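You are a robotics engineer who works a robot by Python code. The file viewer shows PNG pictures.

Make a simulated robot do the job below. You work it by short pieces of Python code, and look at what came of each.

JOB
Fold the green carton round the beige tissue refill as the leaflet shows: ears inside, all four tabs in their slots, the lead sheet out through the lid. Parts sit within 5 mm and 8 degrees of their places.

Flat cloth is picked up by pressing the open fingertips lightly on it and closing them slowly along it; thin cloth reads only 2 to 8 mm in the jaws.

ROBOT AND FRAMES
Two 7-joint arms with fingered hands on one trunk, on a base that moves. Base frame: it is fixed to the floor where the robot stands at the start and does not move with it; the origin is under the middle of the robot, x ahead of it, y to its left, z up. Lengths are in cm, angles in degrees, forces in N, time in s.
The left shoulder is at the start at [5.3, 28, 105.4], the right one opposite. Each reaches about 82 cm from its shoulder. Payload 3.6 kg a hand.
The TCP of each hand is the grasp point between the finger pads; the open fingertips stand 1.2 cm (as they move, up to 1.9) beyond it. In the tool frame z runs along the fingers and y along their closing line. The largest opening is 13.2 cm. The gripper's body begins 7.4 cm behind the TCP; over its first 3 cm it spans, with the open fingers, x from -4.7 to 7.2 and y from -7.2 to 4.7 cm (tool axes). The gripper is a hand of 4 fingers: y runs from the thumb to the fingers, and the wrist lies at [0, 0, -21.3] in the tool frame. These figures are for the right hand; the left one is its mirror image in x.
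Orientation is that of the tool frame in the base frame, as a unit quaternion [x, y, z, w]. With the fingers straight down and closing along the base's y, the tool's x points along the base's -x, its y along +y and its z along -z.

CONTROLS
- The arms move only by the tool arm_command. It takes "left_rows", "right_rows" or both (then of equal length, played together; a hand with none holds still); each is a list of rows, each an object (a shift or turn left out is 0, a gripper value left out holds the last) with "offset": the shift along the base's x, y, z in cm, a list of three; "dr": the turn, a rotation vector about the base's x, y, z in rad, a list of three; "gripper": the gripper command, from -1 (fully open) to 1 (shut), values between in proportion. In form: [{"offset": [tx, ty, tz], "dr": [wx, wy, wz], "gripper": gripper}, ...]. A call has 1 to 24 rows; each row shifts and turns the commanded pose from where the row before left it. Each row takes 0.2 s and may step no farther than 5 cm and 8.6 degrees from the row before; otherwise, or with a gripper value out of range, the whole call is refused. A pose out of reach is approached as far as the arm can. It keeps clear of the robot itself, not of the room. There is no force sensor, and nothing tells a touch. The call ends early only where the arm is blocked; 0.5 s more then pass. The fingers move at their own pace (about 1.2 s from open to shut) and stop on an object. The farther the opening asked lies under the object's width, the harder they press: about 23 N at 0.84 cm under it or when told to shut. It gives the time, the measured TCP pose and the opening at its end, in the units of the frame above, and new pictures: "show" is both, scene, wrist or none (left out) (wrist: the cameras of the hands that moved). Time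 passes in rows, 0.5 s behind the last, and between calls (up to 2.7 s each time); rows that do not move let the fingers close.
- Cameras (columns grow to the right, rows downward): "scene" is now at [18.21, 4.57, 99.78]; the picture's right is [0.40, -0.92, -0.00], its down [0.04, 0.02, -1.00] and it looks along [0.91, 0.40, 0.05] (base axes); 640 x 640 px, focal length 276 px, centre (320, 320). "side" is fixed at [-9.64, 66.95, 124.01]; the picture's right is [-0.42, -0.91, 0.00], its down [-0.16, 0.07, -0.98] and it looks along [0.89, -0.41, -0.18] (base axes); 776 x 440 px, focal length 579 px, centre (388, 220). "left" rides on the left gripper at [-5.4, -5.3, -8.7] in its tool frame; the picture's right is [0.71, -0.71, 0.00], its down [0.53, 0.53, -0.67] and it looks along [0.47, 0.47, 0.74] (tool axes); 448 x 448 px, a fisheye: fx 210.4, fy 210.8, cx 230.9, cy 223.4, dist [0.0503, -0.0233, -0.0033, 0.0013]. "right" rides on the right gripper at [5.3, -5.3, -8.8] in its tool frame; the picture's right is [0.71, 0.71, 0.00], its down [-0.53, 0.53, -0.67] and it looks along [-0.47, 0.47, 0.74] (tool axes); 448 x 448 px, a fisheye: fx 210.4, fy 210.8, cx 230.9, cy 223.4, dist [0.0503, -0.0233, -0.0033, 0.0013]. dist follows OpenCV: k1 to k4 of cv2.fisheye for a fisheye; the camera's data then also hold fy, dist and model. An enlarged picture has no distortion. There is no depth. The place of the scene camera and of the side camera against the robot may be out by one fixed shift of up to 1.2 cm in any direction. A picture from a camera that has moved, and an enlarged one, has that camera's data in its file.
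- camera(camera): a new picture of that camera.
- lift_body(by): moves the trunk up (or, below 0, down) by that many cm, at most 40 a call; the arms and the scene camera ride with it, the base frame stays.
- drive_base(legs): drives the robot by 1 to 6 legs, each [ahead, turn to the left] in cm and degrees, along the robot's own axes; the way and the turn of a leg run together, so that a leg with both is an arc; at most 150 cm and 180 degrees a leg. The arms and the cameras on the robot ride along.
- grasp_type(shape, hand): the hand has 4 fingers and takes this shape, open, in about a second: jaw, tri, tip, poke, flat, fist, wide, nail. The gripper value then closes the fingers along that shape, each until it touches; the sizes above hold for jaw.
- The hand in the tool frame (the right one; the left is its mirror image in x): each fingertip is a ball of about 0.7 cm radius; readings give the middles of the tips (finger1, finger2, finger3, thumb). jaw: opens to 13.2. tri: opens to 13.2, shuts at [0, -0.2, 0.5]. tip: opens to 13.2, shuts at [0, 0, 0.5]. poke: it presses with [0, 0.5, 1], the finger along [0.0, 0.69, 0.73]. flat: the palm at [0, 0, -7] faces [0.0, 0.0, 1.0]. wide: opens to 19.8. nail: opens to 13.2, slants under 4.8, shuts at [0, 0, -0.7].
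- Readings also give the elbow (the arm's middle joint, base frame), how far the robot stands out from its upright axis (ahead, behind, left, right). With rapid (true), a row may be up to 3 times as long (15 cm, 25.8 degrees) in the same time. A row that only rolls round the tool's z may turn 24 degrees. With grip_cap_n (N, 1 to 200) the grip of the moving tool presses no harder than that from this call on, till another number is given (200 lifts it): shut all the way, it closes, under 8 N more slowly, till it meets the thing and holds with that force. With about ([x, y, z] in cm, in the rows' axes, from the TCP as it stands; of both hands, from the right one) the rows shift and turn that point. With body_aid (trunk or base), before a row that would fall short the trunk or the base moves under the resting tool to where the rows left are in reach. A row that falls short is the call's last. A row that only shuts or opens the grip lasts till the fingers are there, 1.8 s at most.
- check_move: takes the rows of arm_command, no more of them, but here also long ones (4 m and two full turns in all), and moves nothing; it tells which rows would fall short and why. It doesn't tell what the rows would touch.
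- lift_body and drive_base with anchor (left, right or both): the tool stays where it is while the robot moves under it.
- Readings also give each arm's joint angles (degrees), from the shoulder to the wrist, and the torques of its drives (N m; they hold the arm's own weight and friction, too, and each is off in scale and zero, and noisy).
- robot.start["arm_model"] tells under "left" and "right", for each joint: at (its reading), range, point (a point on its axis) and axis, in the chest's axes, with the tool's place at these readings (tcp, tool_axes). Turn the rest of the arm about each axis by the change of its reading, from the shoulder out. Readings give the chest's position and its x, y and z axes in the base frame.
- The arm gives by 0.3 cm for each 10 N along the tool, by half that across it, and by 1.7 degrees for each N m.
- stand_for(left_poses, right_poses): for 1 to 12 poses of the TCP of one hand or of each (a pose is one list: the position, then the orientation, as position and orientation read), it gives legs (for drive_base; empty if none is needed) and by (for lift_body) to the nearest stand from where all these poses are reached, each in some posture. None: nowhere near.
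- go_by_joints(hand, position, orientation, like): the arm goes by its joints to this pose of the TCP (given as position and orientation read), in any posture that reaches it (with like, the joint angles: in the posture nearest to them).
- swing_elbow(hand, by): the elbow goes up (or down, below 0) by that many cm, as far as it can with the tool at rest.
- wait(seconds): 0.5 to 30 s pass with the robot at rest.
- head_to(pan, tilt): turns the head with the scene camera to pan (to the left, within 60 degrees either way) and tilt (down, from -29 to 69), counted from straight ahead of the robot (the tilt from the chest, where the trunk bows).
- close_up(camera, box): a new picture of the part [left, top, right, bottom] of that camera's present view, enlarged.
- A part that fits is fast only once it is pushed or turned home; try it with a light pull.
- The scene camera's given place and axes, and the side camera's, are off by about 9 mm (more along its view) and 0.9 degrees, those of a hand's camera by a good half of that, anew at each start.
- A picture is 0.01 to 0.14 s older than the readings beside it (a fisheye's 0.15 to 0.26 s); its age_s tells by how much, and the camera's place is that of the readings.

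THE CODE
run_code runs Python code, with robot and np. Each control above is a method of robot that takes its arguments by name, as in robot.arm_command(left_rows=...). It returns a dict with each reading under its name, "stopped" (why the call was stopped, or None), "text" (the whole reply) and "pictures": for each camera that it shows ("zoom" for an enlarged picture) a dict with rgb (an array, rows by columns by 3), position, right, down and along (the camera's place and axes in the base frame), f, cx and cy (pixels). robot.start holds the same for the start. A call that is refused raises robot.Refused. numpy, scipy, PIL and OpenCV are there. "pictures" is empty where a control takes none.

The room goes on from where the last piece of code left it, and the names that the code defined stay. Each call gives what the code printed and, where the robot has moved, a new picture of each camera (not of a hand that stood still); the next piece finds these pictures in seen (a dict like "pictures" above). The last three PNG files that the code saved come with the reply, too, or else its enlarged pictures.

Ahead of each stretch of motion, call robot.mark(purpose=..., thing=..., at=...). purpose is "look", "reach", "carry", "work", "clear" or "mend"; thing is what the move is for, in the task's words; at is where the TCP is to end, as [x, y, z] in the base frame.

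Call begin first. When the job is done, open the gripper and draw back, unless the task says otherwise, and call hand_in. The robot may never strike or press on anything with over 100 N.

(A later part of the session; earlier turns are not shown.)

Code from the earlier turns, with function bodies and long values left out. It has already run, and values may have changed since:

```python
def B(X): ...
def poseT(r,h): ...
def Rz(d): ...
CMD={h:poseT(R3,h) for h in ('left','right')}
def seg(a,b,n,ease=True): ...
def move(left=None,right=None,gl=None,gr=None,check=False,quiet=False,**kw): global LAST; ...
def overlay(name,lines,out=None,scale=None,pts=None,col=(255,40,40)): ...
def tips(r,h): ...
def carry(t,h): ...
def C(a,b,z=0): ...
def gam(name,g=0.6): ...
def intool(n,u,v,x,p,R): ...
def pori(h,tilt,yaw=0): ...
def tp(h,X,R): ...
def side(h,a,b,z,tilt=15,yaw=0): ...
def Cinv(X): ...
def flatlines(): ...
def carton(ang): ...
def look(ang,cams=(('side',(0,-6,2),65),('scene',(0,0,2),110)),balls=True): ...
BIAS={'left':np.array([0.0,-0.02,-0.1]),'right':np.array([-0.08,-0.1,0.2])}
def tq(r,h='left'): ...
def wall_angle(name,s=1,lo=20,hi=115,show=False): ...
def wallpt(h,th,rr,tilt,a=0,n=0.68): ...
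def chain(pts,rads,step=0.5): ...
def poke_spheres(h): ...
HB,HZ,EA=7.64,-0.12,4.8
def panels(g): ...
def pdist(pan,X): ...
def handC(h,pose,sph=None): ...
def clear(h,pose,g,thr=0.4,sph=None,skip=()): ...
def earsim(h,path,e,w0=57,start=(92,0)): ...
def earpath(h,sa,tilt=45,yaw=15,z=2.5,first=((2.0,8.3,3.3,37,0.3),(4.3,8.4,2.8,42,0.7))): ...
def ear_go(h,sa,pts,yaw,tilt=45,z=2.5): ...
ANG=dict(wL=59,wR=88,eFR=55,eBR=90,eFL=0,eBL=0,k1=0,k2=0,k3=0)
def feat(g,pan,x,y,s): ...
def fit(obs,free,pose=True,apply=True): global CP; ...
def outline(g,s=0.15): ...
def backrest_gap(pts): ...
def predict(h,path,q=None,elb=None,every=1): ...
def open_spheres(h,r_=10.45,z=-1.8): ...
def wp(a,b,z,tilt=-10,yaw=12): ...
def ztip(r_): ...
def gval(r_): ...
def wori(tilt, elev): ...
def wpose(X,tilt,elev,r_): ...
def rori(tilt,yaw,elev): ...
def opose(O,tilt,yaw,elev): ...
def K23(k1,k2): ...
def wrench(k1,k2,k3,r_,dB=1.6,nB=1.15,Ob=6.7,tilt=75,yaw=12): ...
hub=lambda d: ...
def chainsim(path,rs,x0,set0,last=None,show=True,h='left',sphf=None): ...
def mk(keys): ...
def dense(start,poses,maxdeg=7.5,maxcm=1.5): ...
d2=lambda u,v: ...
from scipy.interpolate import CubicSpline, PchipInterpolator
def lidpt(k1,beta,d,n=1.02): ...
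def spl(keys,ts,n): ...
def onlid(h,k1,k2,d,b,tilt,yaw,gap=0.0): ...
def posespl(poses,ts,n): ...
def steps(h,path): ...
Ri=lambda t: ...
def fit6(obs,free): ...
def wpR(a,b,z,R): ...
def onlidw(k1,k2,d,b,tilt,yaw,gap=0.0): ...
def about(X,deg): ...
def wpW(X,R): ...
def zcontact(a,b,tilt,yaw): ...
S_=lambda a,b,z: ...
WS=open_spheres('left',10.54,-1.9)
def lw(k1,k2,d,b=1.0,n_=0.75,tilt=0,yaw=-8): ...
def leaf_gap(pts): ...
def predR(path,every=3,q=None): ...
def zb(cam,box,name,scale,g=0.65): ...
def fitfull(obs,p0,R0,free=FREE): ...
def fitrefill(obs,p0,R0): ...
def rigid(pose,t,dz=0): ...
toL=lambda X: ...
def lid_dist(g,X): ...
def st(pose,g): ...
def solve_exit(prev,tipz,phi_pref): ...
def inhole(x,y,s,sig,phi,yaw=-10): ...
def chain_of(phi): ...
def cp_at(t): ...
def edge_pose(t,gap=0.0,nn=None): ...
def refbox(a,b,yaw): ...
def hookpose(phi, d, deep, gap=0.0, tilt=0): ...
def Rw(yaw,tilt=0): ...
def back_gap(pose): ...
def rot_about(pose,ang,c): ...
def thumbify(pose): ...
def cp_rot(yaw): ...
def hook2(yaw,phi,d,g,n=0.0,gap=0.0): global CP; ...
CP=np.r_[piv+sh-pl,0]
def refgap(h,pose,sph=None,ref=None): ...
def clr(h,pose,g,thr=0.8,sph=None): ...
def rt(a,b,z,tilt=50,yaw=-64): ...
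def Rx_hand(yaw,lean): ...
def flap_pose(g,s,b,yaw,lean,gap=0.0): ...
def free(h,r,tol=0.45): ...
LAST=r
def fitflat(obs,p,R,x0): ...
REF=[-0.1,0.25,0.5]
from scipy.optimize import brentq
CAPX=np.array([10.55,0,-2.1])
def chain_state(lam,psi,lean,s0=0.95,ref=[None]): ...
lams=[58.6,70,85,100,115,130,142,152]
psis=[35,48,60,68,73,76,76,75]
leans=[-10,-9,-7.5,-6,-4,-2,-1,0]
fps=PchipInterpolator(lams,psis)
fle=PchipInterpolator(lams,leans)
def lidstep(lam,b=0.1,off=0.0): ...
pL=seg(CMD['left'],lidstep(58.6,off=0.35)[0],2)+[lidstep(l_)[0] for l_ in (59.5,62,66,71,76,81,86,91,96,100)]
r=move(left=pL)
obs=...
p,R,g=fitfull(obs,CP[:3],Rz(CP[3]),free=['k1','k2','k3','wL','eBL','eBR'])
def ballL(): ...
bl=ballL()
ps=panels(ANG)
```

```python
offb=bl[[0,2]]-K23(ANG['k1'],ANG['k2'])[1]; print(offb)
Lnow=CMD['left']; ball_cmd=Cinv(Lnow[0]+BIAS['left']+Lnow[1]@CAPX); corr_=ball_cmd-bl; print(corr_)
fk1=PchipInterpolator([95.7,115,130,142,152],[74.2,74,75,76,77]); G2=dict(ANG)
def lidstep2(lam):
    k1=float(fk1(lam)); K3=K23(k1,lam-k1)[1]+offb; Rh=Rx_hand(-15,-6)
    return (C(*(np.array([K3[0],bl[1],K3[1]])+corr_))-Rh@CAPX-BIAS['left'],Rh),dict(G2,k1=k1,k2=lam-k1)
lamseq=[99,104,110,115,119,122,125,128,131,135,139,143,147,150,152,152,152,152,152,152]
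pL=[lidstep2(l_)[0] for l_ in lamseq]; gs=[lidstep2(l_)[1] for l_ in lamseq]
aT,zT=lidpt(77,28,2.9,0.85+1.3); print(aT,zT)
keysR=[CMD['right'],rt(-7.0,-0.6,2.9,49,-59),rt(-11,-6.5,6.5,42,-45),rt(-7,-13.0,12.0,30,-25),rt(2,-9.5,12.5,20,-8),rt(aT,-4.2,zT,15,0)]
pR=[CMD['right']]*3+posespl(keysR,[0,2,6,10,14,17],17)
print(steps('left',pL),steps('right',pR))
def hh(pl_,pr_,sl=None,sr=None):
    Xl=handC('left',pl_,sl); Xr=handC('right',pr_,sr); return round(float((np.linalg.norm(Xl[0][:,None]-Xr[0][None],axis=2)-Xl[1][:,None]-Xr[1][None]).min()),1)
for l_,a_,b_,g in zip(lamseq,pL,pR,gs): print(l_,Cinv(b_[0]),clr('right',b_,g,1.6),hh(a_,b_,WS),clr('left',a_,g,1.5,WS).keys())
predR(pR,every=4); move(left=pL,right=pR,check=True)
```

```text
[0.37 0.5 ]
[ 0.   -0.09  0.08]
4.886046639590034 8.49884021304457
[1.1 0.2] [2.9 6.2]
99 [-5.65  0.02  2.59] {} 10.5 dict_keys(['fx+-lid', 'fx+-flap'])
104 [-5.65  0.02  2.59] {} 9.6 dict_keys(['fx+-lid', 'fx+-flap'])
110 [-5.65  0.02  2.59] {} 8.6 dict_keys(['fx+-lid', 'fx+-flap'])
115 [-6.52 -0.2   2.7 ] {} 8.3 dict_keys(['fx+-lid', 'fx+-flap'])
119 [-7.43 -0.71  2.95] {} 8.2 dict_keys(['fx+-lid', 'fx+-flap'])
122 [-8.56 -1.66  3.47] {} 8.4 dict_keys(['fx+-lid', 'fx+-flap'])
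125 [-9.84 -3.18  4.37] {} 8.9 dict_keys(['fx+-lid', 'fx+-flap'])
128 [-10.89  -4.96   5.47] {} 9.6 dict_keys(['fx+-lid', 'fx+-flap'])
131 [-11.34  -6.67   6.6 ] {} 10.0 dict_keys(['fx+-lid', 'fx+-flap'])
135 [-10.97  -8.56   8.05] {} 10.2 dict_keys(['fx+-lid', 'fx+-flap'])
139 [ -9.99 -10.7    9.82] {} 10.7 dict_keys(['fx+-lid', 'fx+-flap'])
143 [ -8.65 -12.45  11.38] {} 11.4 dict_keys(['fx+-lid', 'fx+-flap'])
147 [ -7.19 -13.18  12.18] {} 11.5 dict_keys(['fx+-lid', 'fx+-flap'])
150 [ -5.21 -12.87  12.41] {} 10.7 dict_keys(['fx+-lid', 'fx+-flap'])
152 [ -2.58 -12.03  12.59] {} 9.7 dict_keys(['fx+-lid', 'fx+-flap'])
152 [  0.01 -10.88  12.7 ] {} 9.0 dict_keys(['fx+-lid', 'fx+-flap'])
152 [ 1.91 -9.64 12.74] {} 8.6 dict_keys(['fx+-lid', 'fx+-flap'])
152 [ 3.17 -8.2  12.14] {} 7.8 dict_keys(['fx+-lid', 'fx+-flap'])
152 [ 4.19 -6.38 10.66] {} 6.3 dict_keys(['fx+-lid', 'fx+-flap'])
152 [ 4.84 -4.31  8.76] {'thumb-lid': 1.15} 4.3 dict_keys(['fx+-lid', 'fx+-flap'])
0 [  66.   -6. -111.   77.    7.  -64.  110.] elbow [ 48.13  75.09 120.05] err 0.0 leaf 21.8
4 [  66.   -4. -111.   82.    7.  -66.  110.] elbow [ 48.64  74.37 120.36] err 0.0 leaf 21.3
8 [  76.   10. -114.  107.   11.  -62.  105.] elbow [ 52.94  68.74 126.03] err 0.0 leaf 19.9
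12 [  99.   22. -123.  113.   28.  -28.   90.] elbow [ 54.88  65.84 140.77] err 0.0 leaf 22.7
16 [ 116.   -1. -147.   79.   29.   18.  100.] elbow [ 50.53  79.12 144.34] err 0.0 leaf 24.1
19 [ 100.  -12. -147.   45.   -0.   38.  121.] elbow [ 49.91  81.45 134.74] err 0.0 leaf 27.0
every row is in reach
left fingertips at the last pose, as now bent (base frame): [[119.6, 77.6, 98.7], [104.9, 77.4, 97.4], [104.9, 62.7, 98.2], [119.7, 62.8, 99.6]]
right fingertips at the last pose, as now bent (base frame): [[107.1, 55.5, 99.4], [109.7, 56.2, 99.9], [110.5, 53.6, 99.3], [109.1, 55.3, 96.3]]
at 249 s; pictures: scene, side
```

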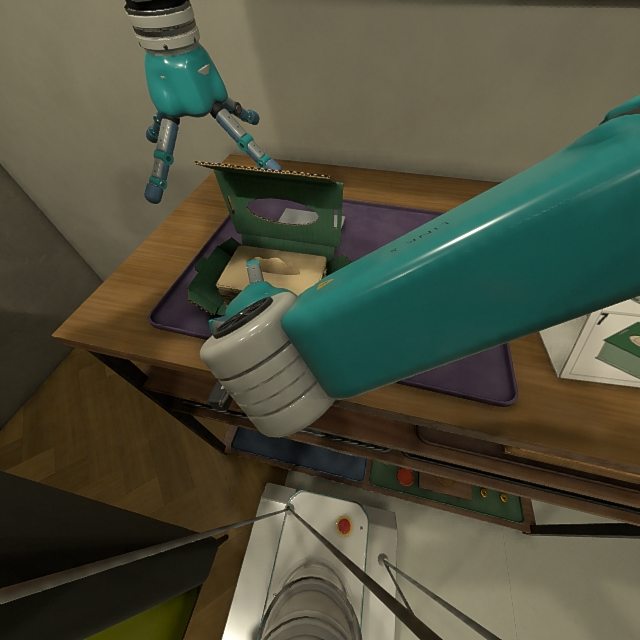

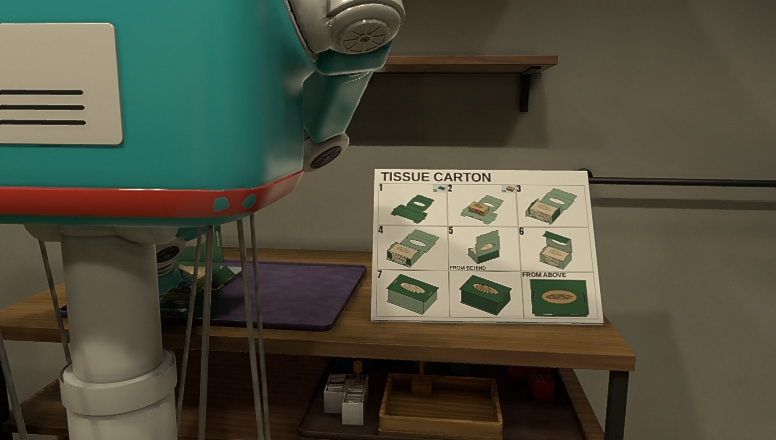

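```python
keysR=[CMD['right'],rt(-7.0,-0.6,2.9,49,-59),rt(-11,-6.5,6.5,43,-45),rt(-7,-13.0,12.0,34,-28),rt(2,-9.5,12.5,28,-16),rt(aT,-4.2,zT,25,-10)]
pR=[CMD['right']]*3+posespl(keysR,[0,2,6,10,14,17],17)
print([clr('right',b_,g,1.6) for b_,g in zip(pR,gs)]); predR(pR,every=19)
r=move(left=pL[:9],right=pR[:9]); g=gs[8]; print(r['left_fingertips'])
zb('scene',[130,80,420,370],'s1',2); overlay('s1',outline(g)+refbox(*REF),out='s1o',scale=2,pts=[(C(*ballL()),0.85)])
zb('right',[100,70,400,370],'r1',2,0.55); overlay('r1',outline(g)+refbox(*REF),out='r1o',scale=2,pts=[(C(*ballL()),0.85)])
```

```text
[{}, {}, {}, {}, {}, {}, {}, {}, {}, {}, {}, {}, {}, {}, {}, {}, {}, {}, {}, {'thumb-lid': 1.08}]
0 [  66.   -6. -111.   77.    7.  -64.  110.] elbow [ 48.13  75.09 120.05] err 0.0 leaf 21.8
19 [ 103.   -7. -147.   59.   22.   22.  108.] elbow [ 50.87  80.07 137.01] err 0.0 leaf 24.8
t 251.4 stopped None chest z 134.89
left [ 64.84 116.83  99.48] err [-0.19 -0.23 -0.02] [-0.14  0.02 -0.14] w 19.6 elbow [ 48.63 137.05 136.05] j [80.2, 52.8, -102.0, 99.5, -99.6, 55.6, 50.4]
right [50.87 99.68 94.63] err [ 0.17 -0.19  0.23] [ 0.13  0.07 -0.01] w 0.0 elbow [ 52.98  68.3  126.24] j [75.4, 10.4, -113.8, 108.3, 9.1, -62.8, 105.9]
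[[-10.41, -0.08, -1.82], [-0.05, 10.4, -1.77], [10.52, -0.02, -1.92], [0.01, -10.46, -1.91]]
at 251 s; pictures: scene, right, left, side, s1o.png, r1.png, r1o.png
```

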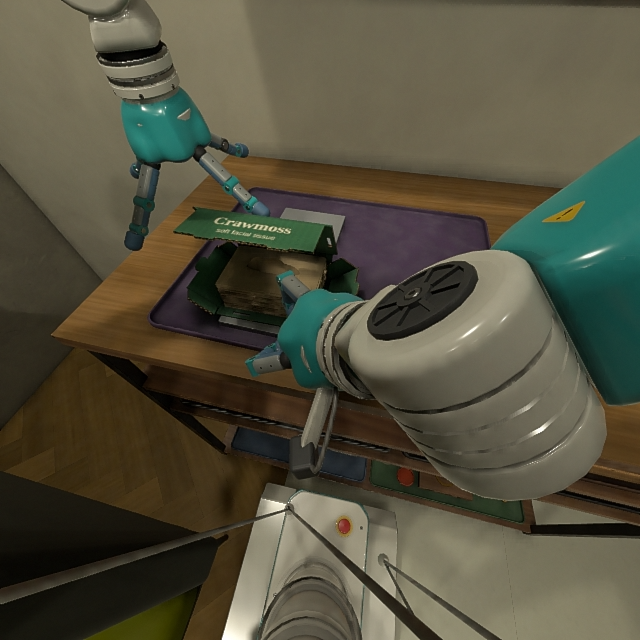

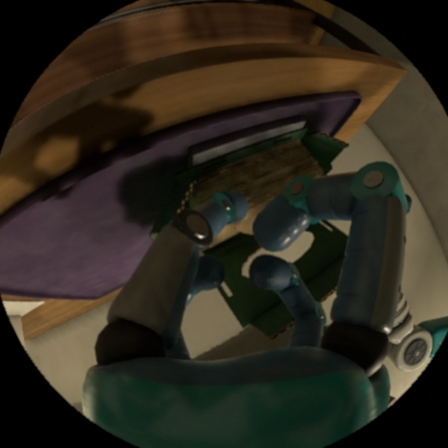

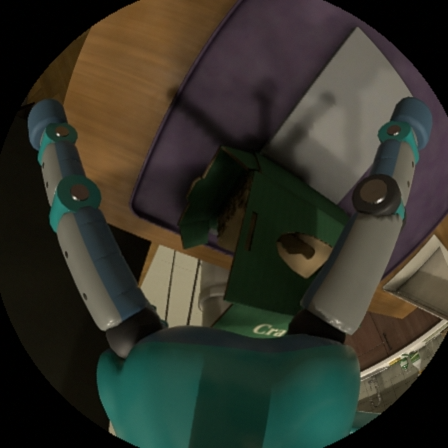

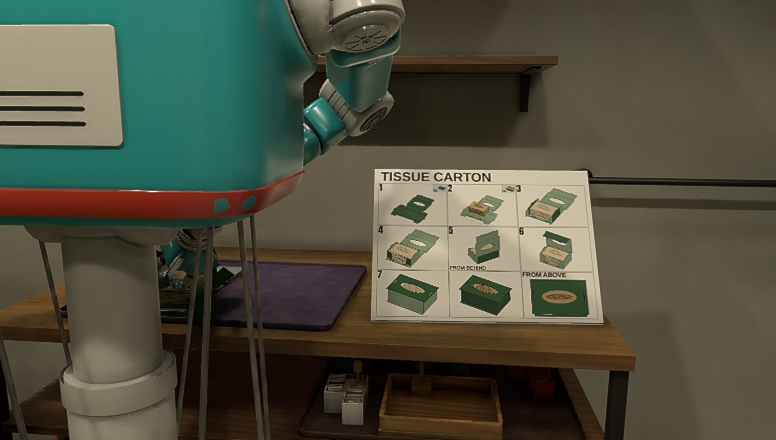

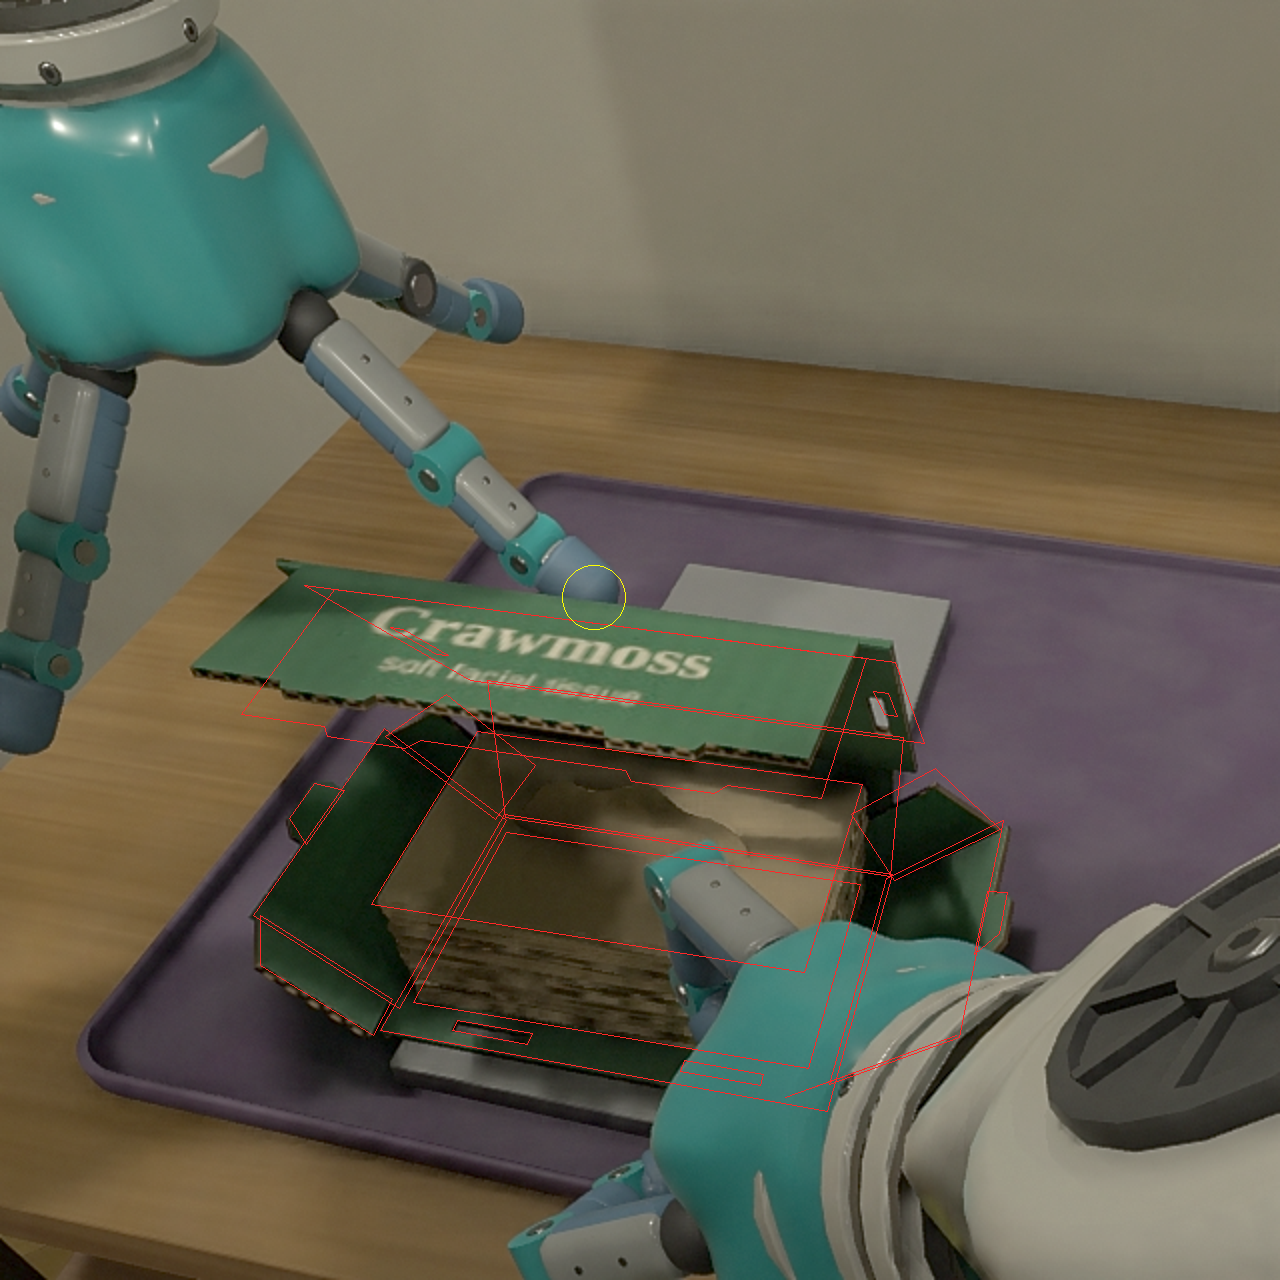

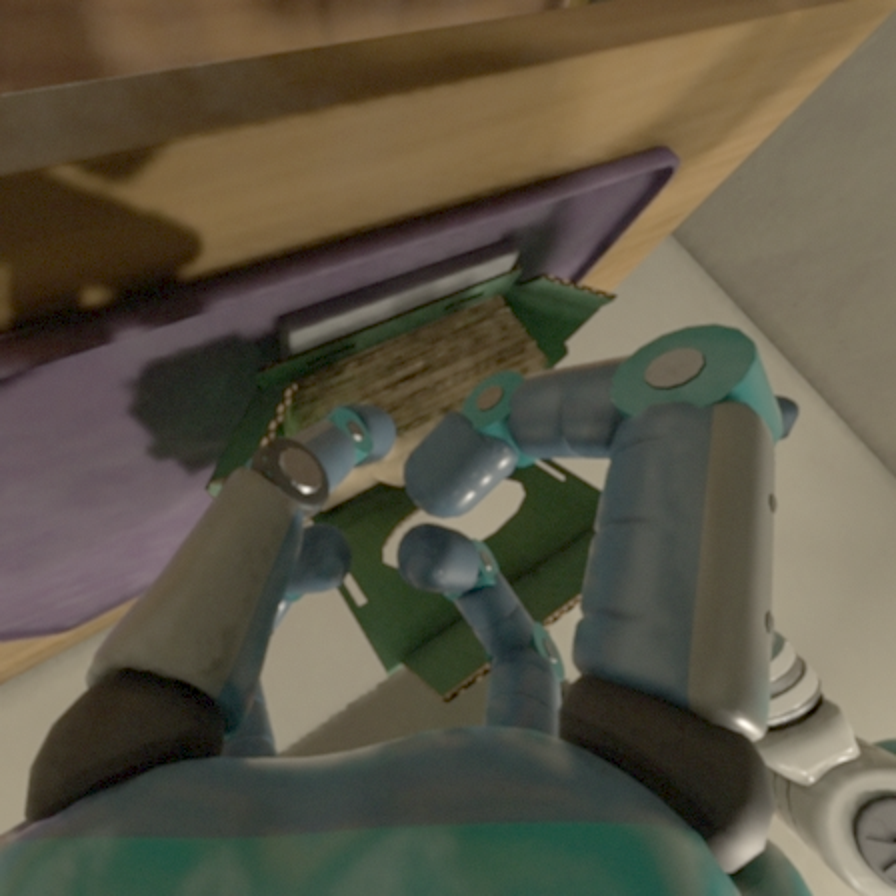

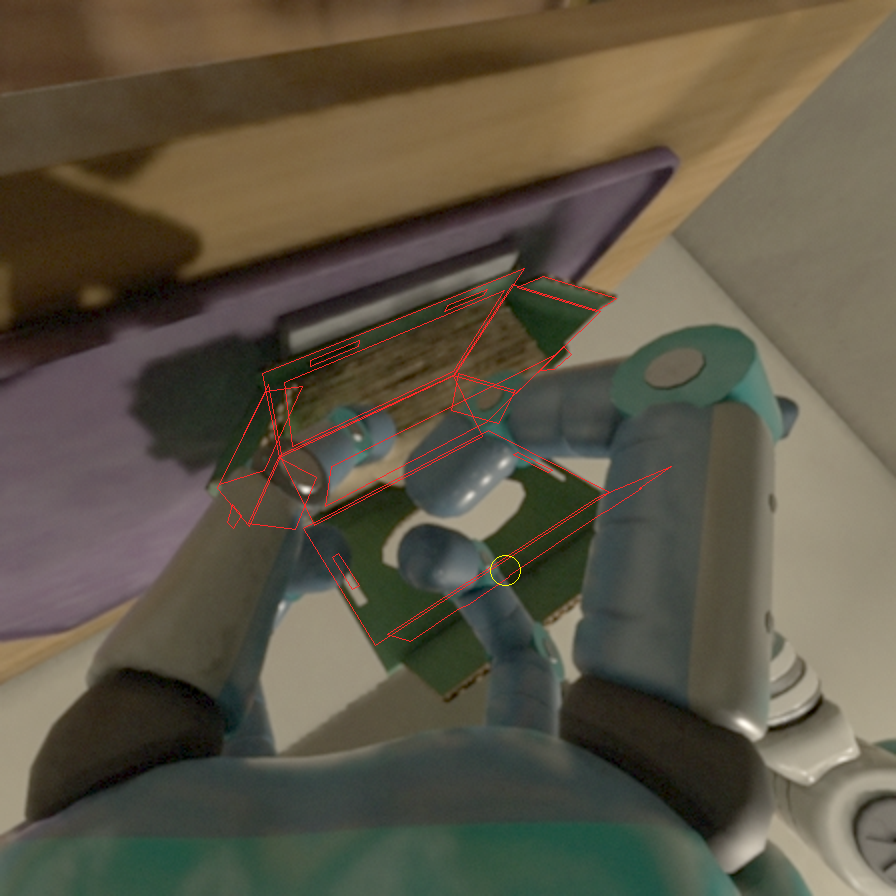

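```python
ANG.update(k1=90,k2=33,k3=52)
obs=[('s1','lid',10.47,-8.42,-0.15,893,642),('s1','lid',10.47,8.42,-0.15,278,560),('s1','lid',-0.05,-8.42,0.0,915,768),('s1','flap',5.39,-7.62,-0.15,812,760),('s1','flap',5.39,7.62,-0.15,192,668),
('s1','wL',-4.86,5.38,0.15,254,917),('s1','wL',4.86,5.38,0.15,386,733),('s1','eFL',3.0,4.5,0.15,260,967),('s1','eBR',3.0,4.5,0.15,937,786),('s1','wR',4.86,5.38,0.15,1003,826),('s1','base',-5.91,7.72,0.15,379,1032),
('r1','lid',10.47,-8.42,0.15,388,673),('r1','flap',5.39,-7.62,0.15,446,698),('r1','lid',6.76,-7.84,0.15,360,607),('r1','base',-5.91,7.72,0.0,521,268),('r1','base',-5.91,-7.72,0.0,259,371)]
p,R,g=fitfull(obs,CP[:3],Rz(CP[3]),free=['k1','k2','k3','wL','wR','eBR'])
fit(obs,['k1','k2','k3','wL','wR','eBR'])
bl=ballL(); ps=panels(ANG); print('ball',bl,'lid',(bl-ps['lid'][0])@ps['lid'][1],K23(ANG['k1'],ANG['k2']))
zb('left',[170,130,390,350],'l1',2,0.55); overlay('l1',outline(ANG),out='l1o',scale=2,pts=[(C(*bl),0.85)])
overlay('s1',outline(ANG)+refbox(*REF),out='s1o',scale=2,pts=[(C(*bl),0.85)])
```

```text
[ 61.73 106.51  87.91] yaw,pitch,roll [ 0.1 -0.4 -0.1] {'k1': 93.3, 'k2': 30.8, 'k3': 50.3, 'wL': 43.3, 'wR': 41.7, 'eBR': 92.5} [1.  0.5 3.1 0.6 1.6 0.7 1.9 1.3 0.7 2.6 0.6 0.7 1.5 1.7 2.3 0.8]
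pose [ 61.8  106.56  87.8    0.3 ] {'k1': 95.7, 'k2': 27.7, 'k3': 51.2, 'wL': 43.1, 'wR': 41.5, 'eBR': 91.5} res [0.8 0.7 4.4 1.  1.3 0.6 0.9 0.8 1.  1.9 0.7 1.5 2.5 2.6 2.1 0.7]
ball [ 0.21  0.04 13.51] lid [ 9.26  0.04 -0.78] (array([4.66, 5.35]), array([-1.07, 14.03]))
at 251 s; pictures: l1.png, l1o.png, s1o.png
```

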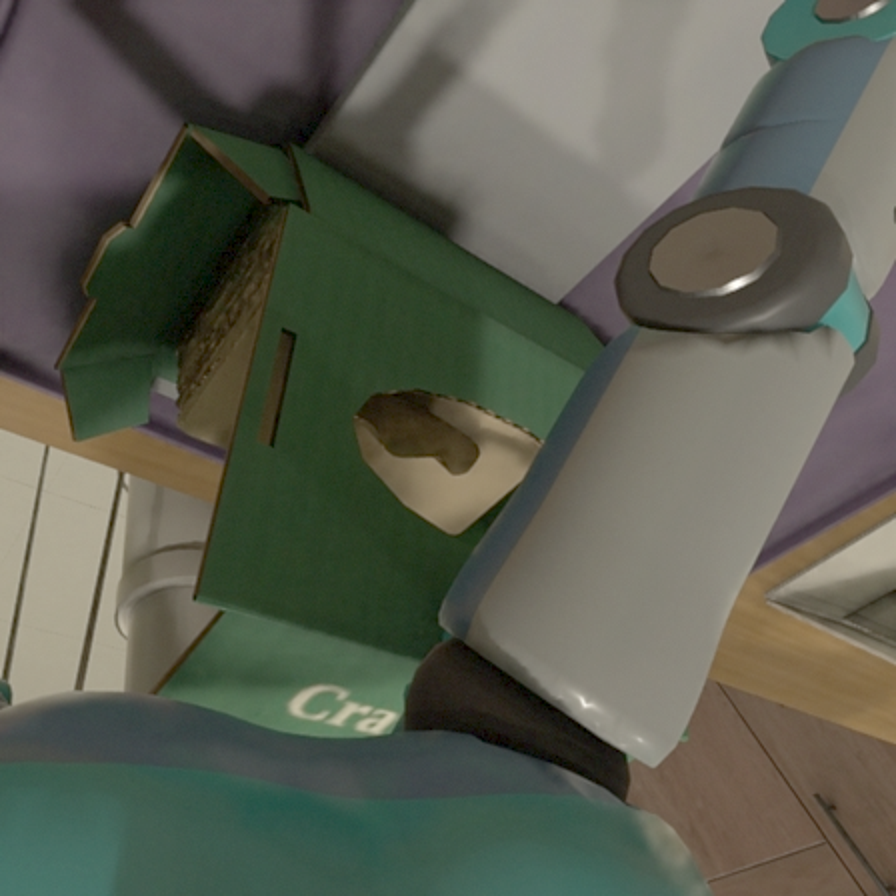

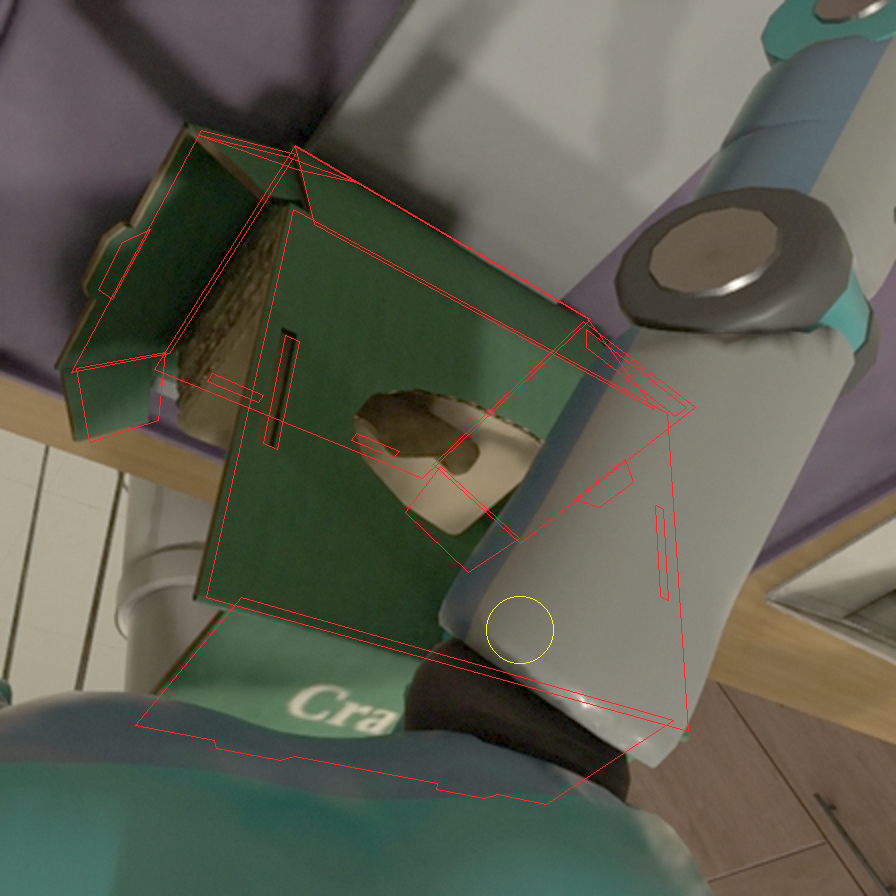

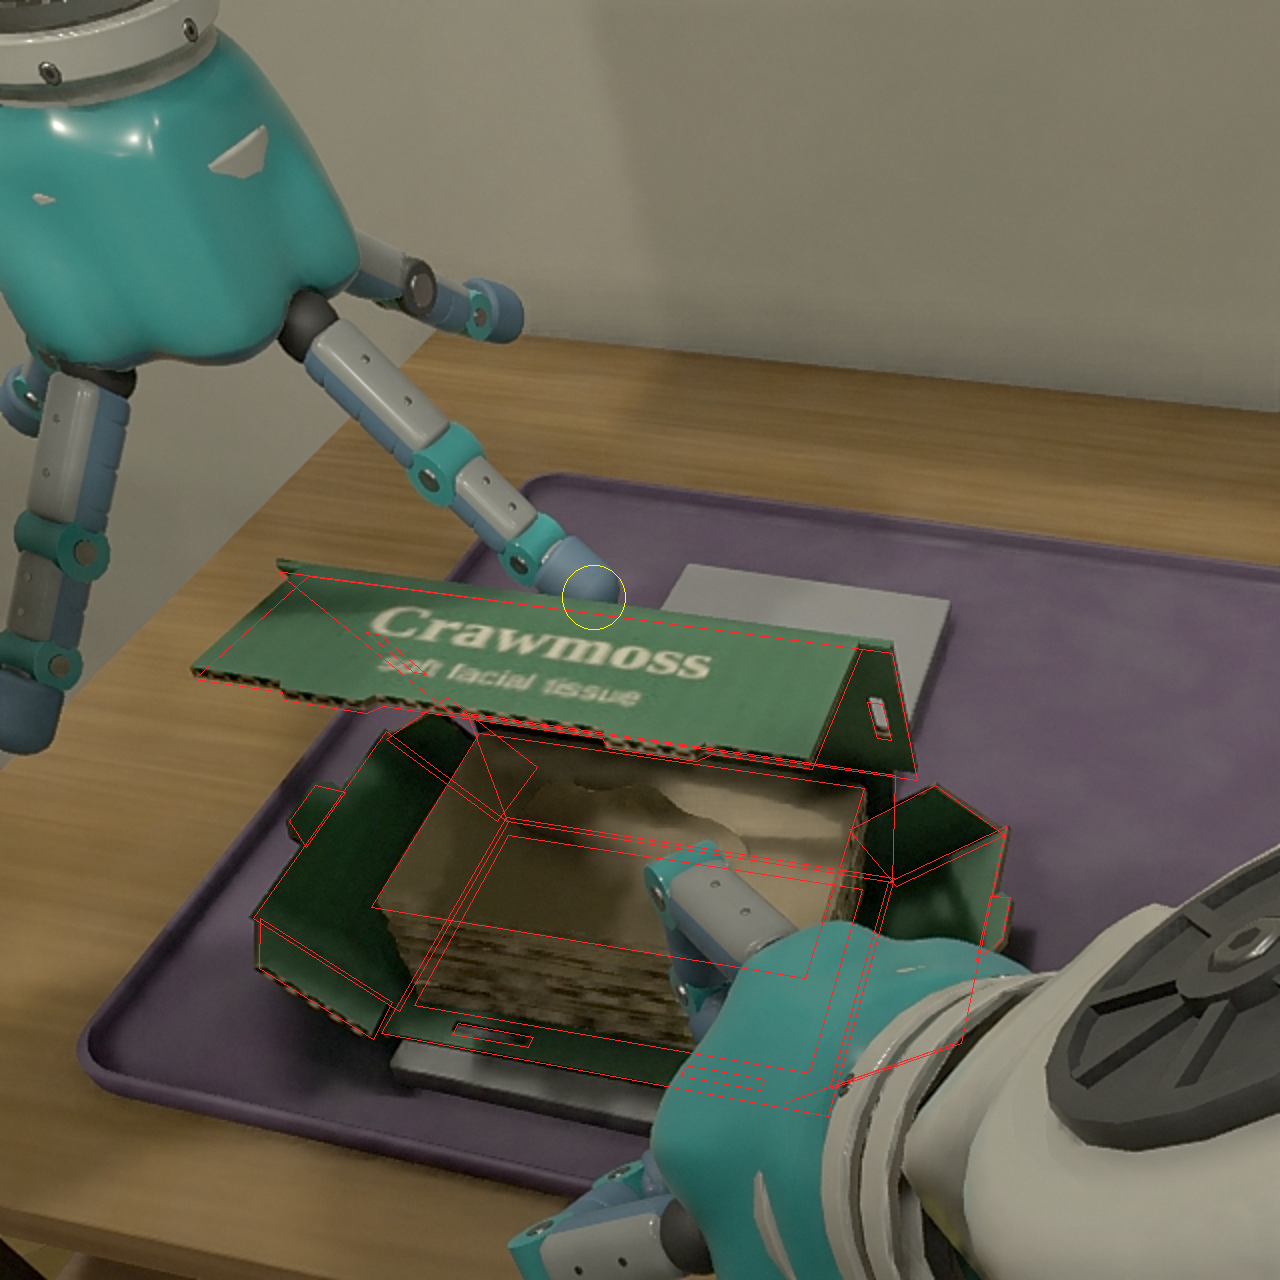

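```python
G3=dict(ANG,k1=94.5,k2=29)
ball_cmd=Cinv(CMD['left'][0]+BIAS['left']+CMD['left'][1]@CAPX); a0,z0=lidpt(94.5,56.5,9.3,0.8); corrL=ball_cmd-np.array([a0,0.1,z0]); print(corrL)
def lidL(k1,beta,d,b=0.1,w=1.0):
    a,z=lidpt(k1,beta,d,0.8); Rh=Rx_hand(-15,-6)
    return (C(*(np.array([a,b,z])+corrL*w))-Rh@CAPX-BIAS['left'],Rh)
BALL=np.array([0,-0.2,0.42])
def rb(a,b,z,tilt=22,yaw=0):
    R=pori('right',tilt,yaw); return (C(a,b,z)-R@BALL-BIAS['right'],R)
def rwall(th,r_,a=2.4,n=1.0,tilt=22):
    t=np.radians(th); return rb(a,-(HB+r_*np.cos(t)+n*np.sin(t)),HZ+r_*np.sin(t)-n*np.cos(t),tilt)
print(HB,HZ,EA)
n=16; bs=spl([[56.5],[50],[38],[24],[16.5],[15.5]],[0,3,7,11,15,16],n); bs=[float(b[0]) for b in bs]
k1s=[np.interp(b,[15.5,56.5],[90.5,94.5]) for b in bs]; ds=[np.interp(b,[15.5,56.5],[8.9,9.3]) for b in bs]
pL=[lidL(k,b,d) for k,b,d in zip(k1s,bs,ds)]; gs=[dict(G3,k1=k,k2=180-k-b) for k,b in zip(k1s,bs)]
keysR=[CMD['right'],rb(-10.5,-12.5,6.0,36,-32),rb(-5.5,-15.5,4.3,28,-14),rb(0.8,-14.8,2.5,23,-2),rwall(41.5,4.6,n=1.6)]
pR=posespl(keysR,[0,4,8,12,16],n); print(steps('left',pL),steps('right',pR))
for b,a_,b_,g in zip(bs,pL,pR,gs): print(round(b),Cinv(b_[0]),clr('right',b_,g,1.2),hh(a_,b_,WS),[k for k in clr('left',a_,g,1.5,WS) if 'fx+' not in k])
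gE=gs[-1]
for th,r_ in [(41.5,4.6),(50,4.65),(60,4.7),(70,4.7),(80,4.6),(86,4.45),(90,4.3)]:
    ps=rwall(th,r_); print(th,Cinv(ps[0]),clr('right',ps,dict(gE,wR=th),0.7),hh(pL[-1],ps,WS))
q=predR(pR,every=5); predR([rwall(90,4.3)],q=q)
```

```text
[ 0.03 -0.02  0.06]
7.64 -0.12 4.8
[0.6 0.3] [2.  5.3]
55 [-11.11  -8.38   6.57] {} 10.7 []
52 [-11.    -9.96   6.5 ] {} 11.2 []
50 [-10.82 -11.34   6.39] {} 11.6 []
47 [-10.59 -12.45   6.26] {} 11.9 []
44 [ -9.93 -13.46   5.99] {} 11.9 []
41 [ -8.65 -14.41   5.56] {} 11.7 []
38 [ -7.08 -15.12   5.05] {} 11.4 []
34 [ -5.55 -15.4    4.56] {} 11.0 []
31 [ -3.9  -15.34   4.09] {} 10.5 []
27 [ -2.02 -15.18   3.58] {} 10.1 []
24 [ -0.33 -14.94   3.12] {} 10.1 []
22 [  0.75 -14.66   2.76] {} 10.0 []
20 [  1.36 -14.25   2.5 ] {'top-tabR': 1.18} 9.8 []
18 [  1.87 -13.63   2.28] {'top-tabR': 1.08} 9.5 []
16 [  2.22 -12.87   2.1 ] {'top-wR': 1.12, 'thumb-wR': 1.1, 'sx+-tabR': 0.78, 'top-tabR': 1.04, 'top-lid': 0.72} 9.0 []
16 [  2.35 -12.     1.99] {'sx--wR': 0.83, 'sx+-wR': 0.76, 'top-wR': 0.93, 'thumb-wR': 0.6, 'sx+-tabR': -0.02, 'top-tabR': 1.16, 'thumb-tabR': 1.03, 'sx--eBR': 1.0, 'top-lid': -0.04} 8.3 []
41.5 [  2.35 -11.6    2.44] {'thumb-wR': 0.0, 'sx+-tabR': 0.02, 'thumb-tabR': 0.62, 'top-lid': -0.17} 8.0
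50 [  2.35 -11.25   3.06] {'thumb-wR': 0.0, 'sx+-tabR': 0.2, 'thumb-tabR': 0.59, 'top-lid': -0.17} 7.7
60 [  2.35 -10.71   3.71] {'thumb-wR': 0.0, 'sx+-tabR': 0.42, 'thumb-tabR': 0.57, 'top-lid': 0.25} 7.3
70 [  2.35 -10.04   4.22] {'thumb-wR': -0.0, 'sx+-tabR': 0.66, 'thumb-tabR': 0.57, 'top-lid': 0.48} 6.9
80 [ 2.35 -9.28  4.5 ] {'thumb-wR': -0.0, 'thumb-tabR': 0.62, 'top-lid': 0.63} 6.5
86 [ 2.35 -8.8   4.51] {'thumb-wR': 0.0, 'thumb-tabR': 0.69, 'sx+-lid': 0.55, 'top-lid': 0.63} 6.1
90 [ 2.35 -8.49  4.44] {'thumb-wR': 0.0, 'sx+-lid': 0.24, 'top-lid': 0.56} 5.9
0 [  76.   13. -116.  110.    9.  -59.  105.] elbow [ 53.55  67.16 126.86] err 0.0 leaf 19.8
5 [  88.   21. -126.  109.   12.  -31.   94.] elbow [ 55.12  64.53 133.86] err 0.0 leaf 19.1
10 [  96.    9. -141.   81.   14.    6.   90.] elbow [ 54.46  71.36 136.04] err 0.0 leaf 15.4
15 [  94.    1. -145.   65.   14.   17.   94.] elbow [ 53.16  75.2  133.71] err 0.0 leaf 17.4
0 [  99.   -4. -146.   64.   15.   20.   99.] elbow [ 52.19  77.82 135.26] err 0.0 leaf 21.1
at 251 s; pictures: none, as the robot has not moved
```

```python
for tl in (30,38,46):
    print('tilt',tl)
    for th,r_ in [(41.5,4.6),(50,4.65),(60,4.7),(70,4.7),(80,4.6),(90,4.3)]:
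        ps=rwall(th,r_,tilt=tl); print('  ',th,clr('right',ps,dict(gE,wR=th),0.7))
ps=rwall(41.5,4.6,n=1.6,tilt=38); print(clr('right',ps,dict(gE,wR=41.5),0.9))
```

```text
tilt 30
   41.5 {'thumb-wR': 0.0, 'sx+-tabR': 0.15, 'thumb-tabR': 0.62, 'top-lid': 0.55}
   50 {'thumb-wR': 0.0, 'sx+-tabR': 0.33, 'thumb-tabR': 0.59, 'top-lid': 0.47}
   60 {'thumb-wR': 0.0, 'sx+-tabR': 0.6, 'thumb-tabR': 0.57, 'top-lid': 0.63}
   70 {'thumb-wR': -0.0, 'thumb-tabR': 0.57}
   80 {'thumb-wR': -0.0, 'thumb-tabR': 0.62}
   90 {'thumb-wR': 0.0, 'sx+-lid': 0.61, 'top-lid': 0.64}
tilt 38
   41.5 {'thumb-wR': 0.0, 'sx+-tabR': 0.28, 'thumb-tabR': 0.62}
   50 {'thumb-wR': 0.0, 'sx+-tabR': 0.51, 'thumb-tabR': 0.59}
   60 {'thumb-wR': 0.0, 'thumb-tabR': 0.57}
   70 {'thumb-wR': -0.0, 'thumb-tabR': 0.57}
   80 {'thumb-wR': -0.0, 'thumb-tabR': 0.62}
   90 {'thumb-wR': 0.0}
tilt 46
   41.5 {'thumb-wR': 0.0, 'sx+-tabR': 0.46, 'thumb-tabR': 0.62}
   50 {'thumb-wR': 0.0, 'thumb-tabR': 0.59}
   60 {'thumb-wR': 0.0, 'thumb-tabR': 0.57}
   70 {'thumb-wR': -0.0, 'thumb-tabR': 0.57}
   80 {'thumb-wR': -0.0, 'thumb-tabR': 0.62}
   90 {'thumb-wR': 0.0}
{'thumb-wR': 0.6, 'sx+-tabR': 0.51}
at 251 s; pictures: none, as the robot has not moved
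```

```python
keysR=[CMD['right'],rb(-10.5,-12.5,6.0,41,-32),rb(-5.5,-15.5,4.3,38,-14),rb(0.8,-14.8,2.5,36,-2),rwall(41.5,4.6,n=1.6,tilt=36)]
pR=posespl(keysR,[0,4,8,12,16],n); print(steps('right',pR),[clr('right',b_,g,0.8) for b_,g in zip(pR,gs)])
robot.mark(purpose='work',thing='green carton: lid down over the lead sheet',at=[float(x) for x in B(pL[-1][0])])
r=move(left=pL,right=pR); print(r['left_fingertips'],r['right_fingertips'])
zb('scene',[170,170,390,390],'s1',2); overlay('s1',outline(gE)+refbox(*REF),out='s1o',scale=2,pts=[(C(*ballL()),0.85)])
zb('left',[170,130,390,350],'l1',2,0.55)
```

```text
[2.  4.9] [{}, {}, {}, {}, {}, {}, {}, {}, {}, {}, {}, {}, {}, {}, {}, {'thumb-wR': 0.6, 'sx+-tabR': 0.43}]
t 255.4 stopped None chest z 134.84
left [ 61.34 116.84  94.75] err [-0.24 -0.19  0.28] [-0.21  0.09 -0.09] w 19.67 elbow [ 47.82 137.36 133.19] j [74.5, 51.5, -104.3, 102.3, -109.2, 52.3, 57.7]
right [64.3  94.34 89.91] err [ 0.08 -0.13  0.12] [0.25 0.06 0.1 ] w 0.0 elbow [ 54.5   66.1  129.18] j [80.6, 16.0, -124.2, 67.9, -7.8, 14.9, 91.5]
[[-10.41, -0.08, -1.82], [-0.05, 10.4, -1.77], [10.52, -0.02, -1.92], [0.01, -10.46, -1.91]] [[1.92, 0.05, -2.66], [-0.01, 1.99, -2.72], [-2.01, 0.04, -2.75], [-0.03, 0.05, 0.53]]
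at 255 s; pictures: scene, right, left, side, s1.png, s1o.png, l1.png
```

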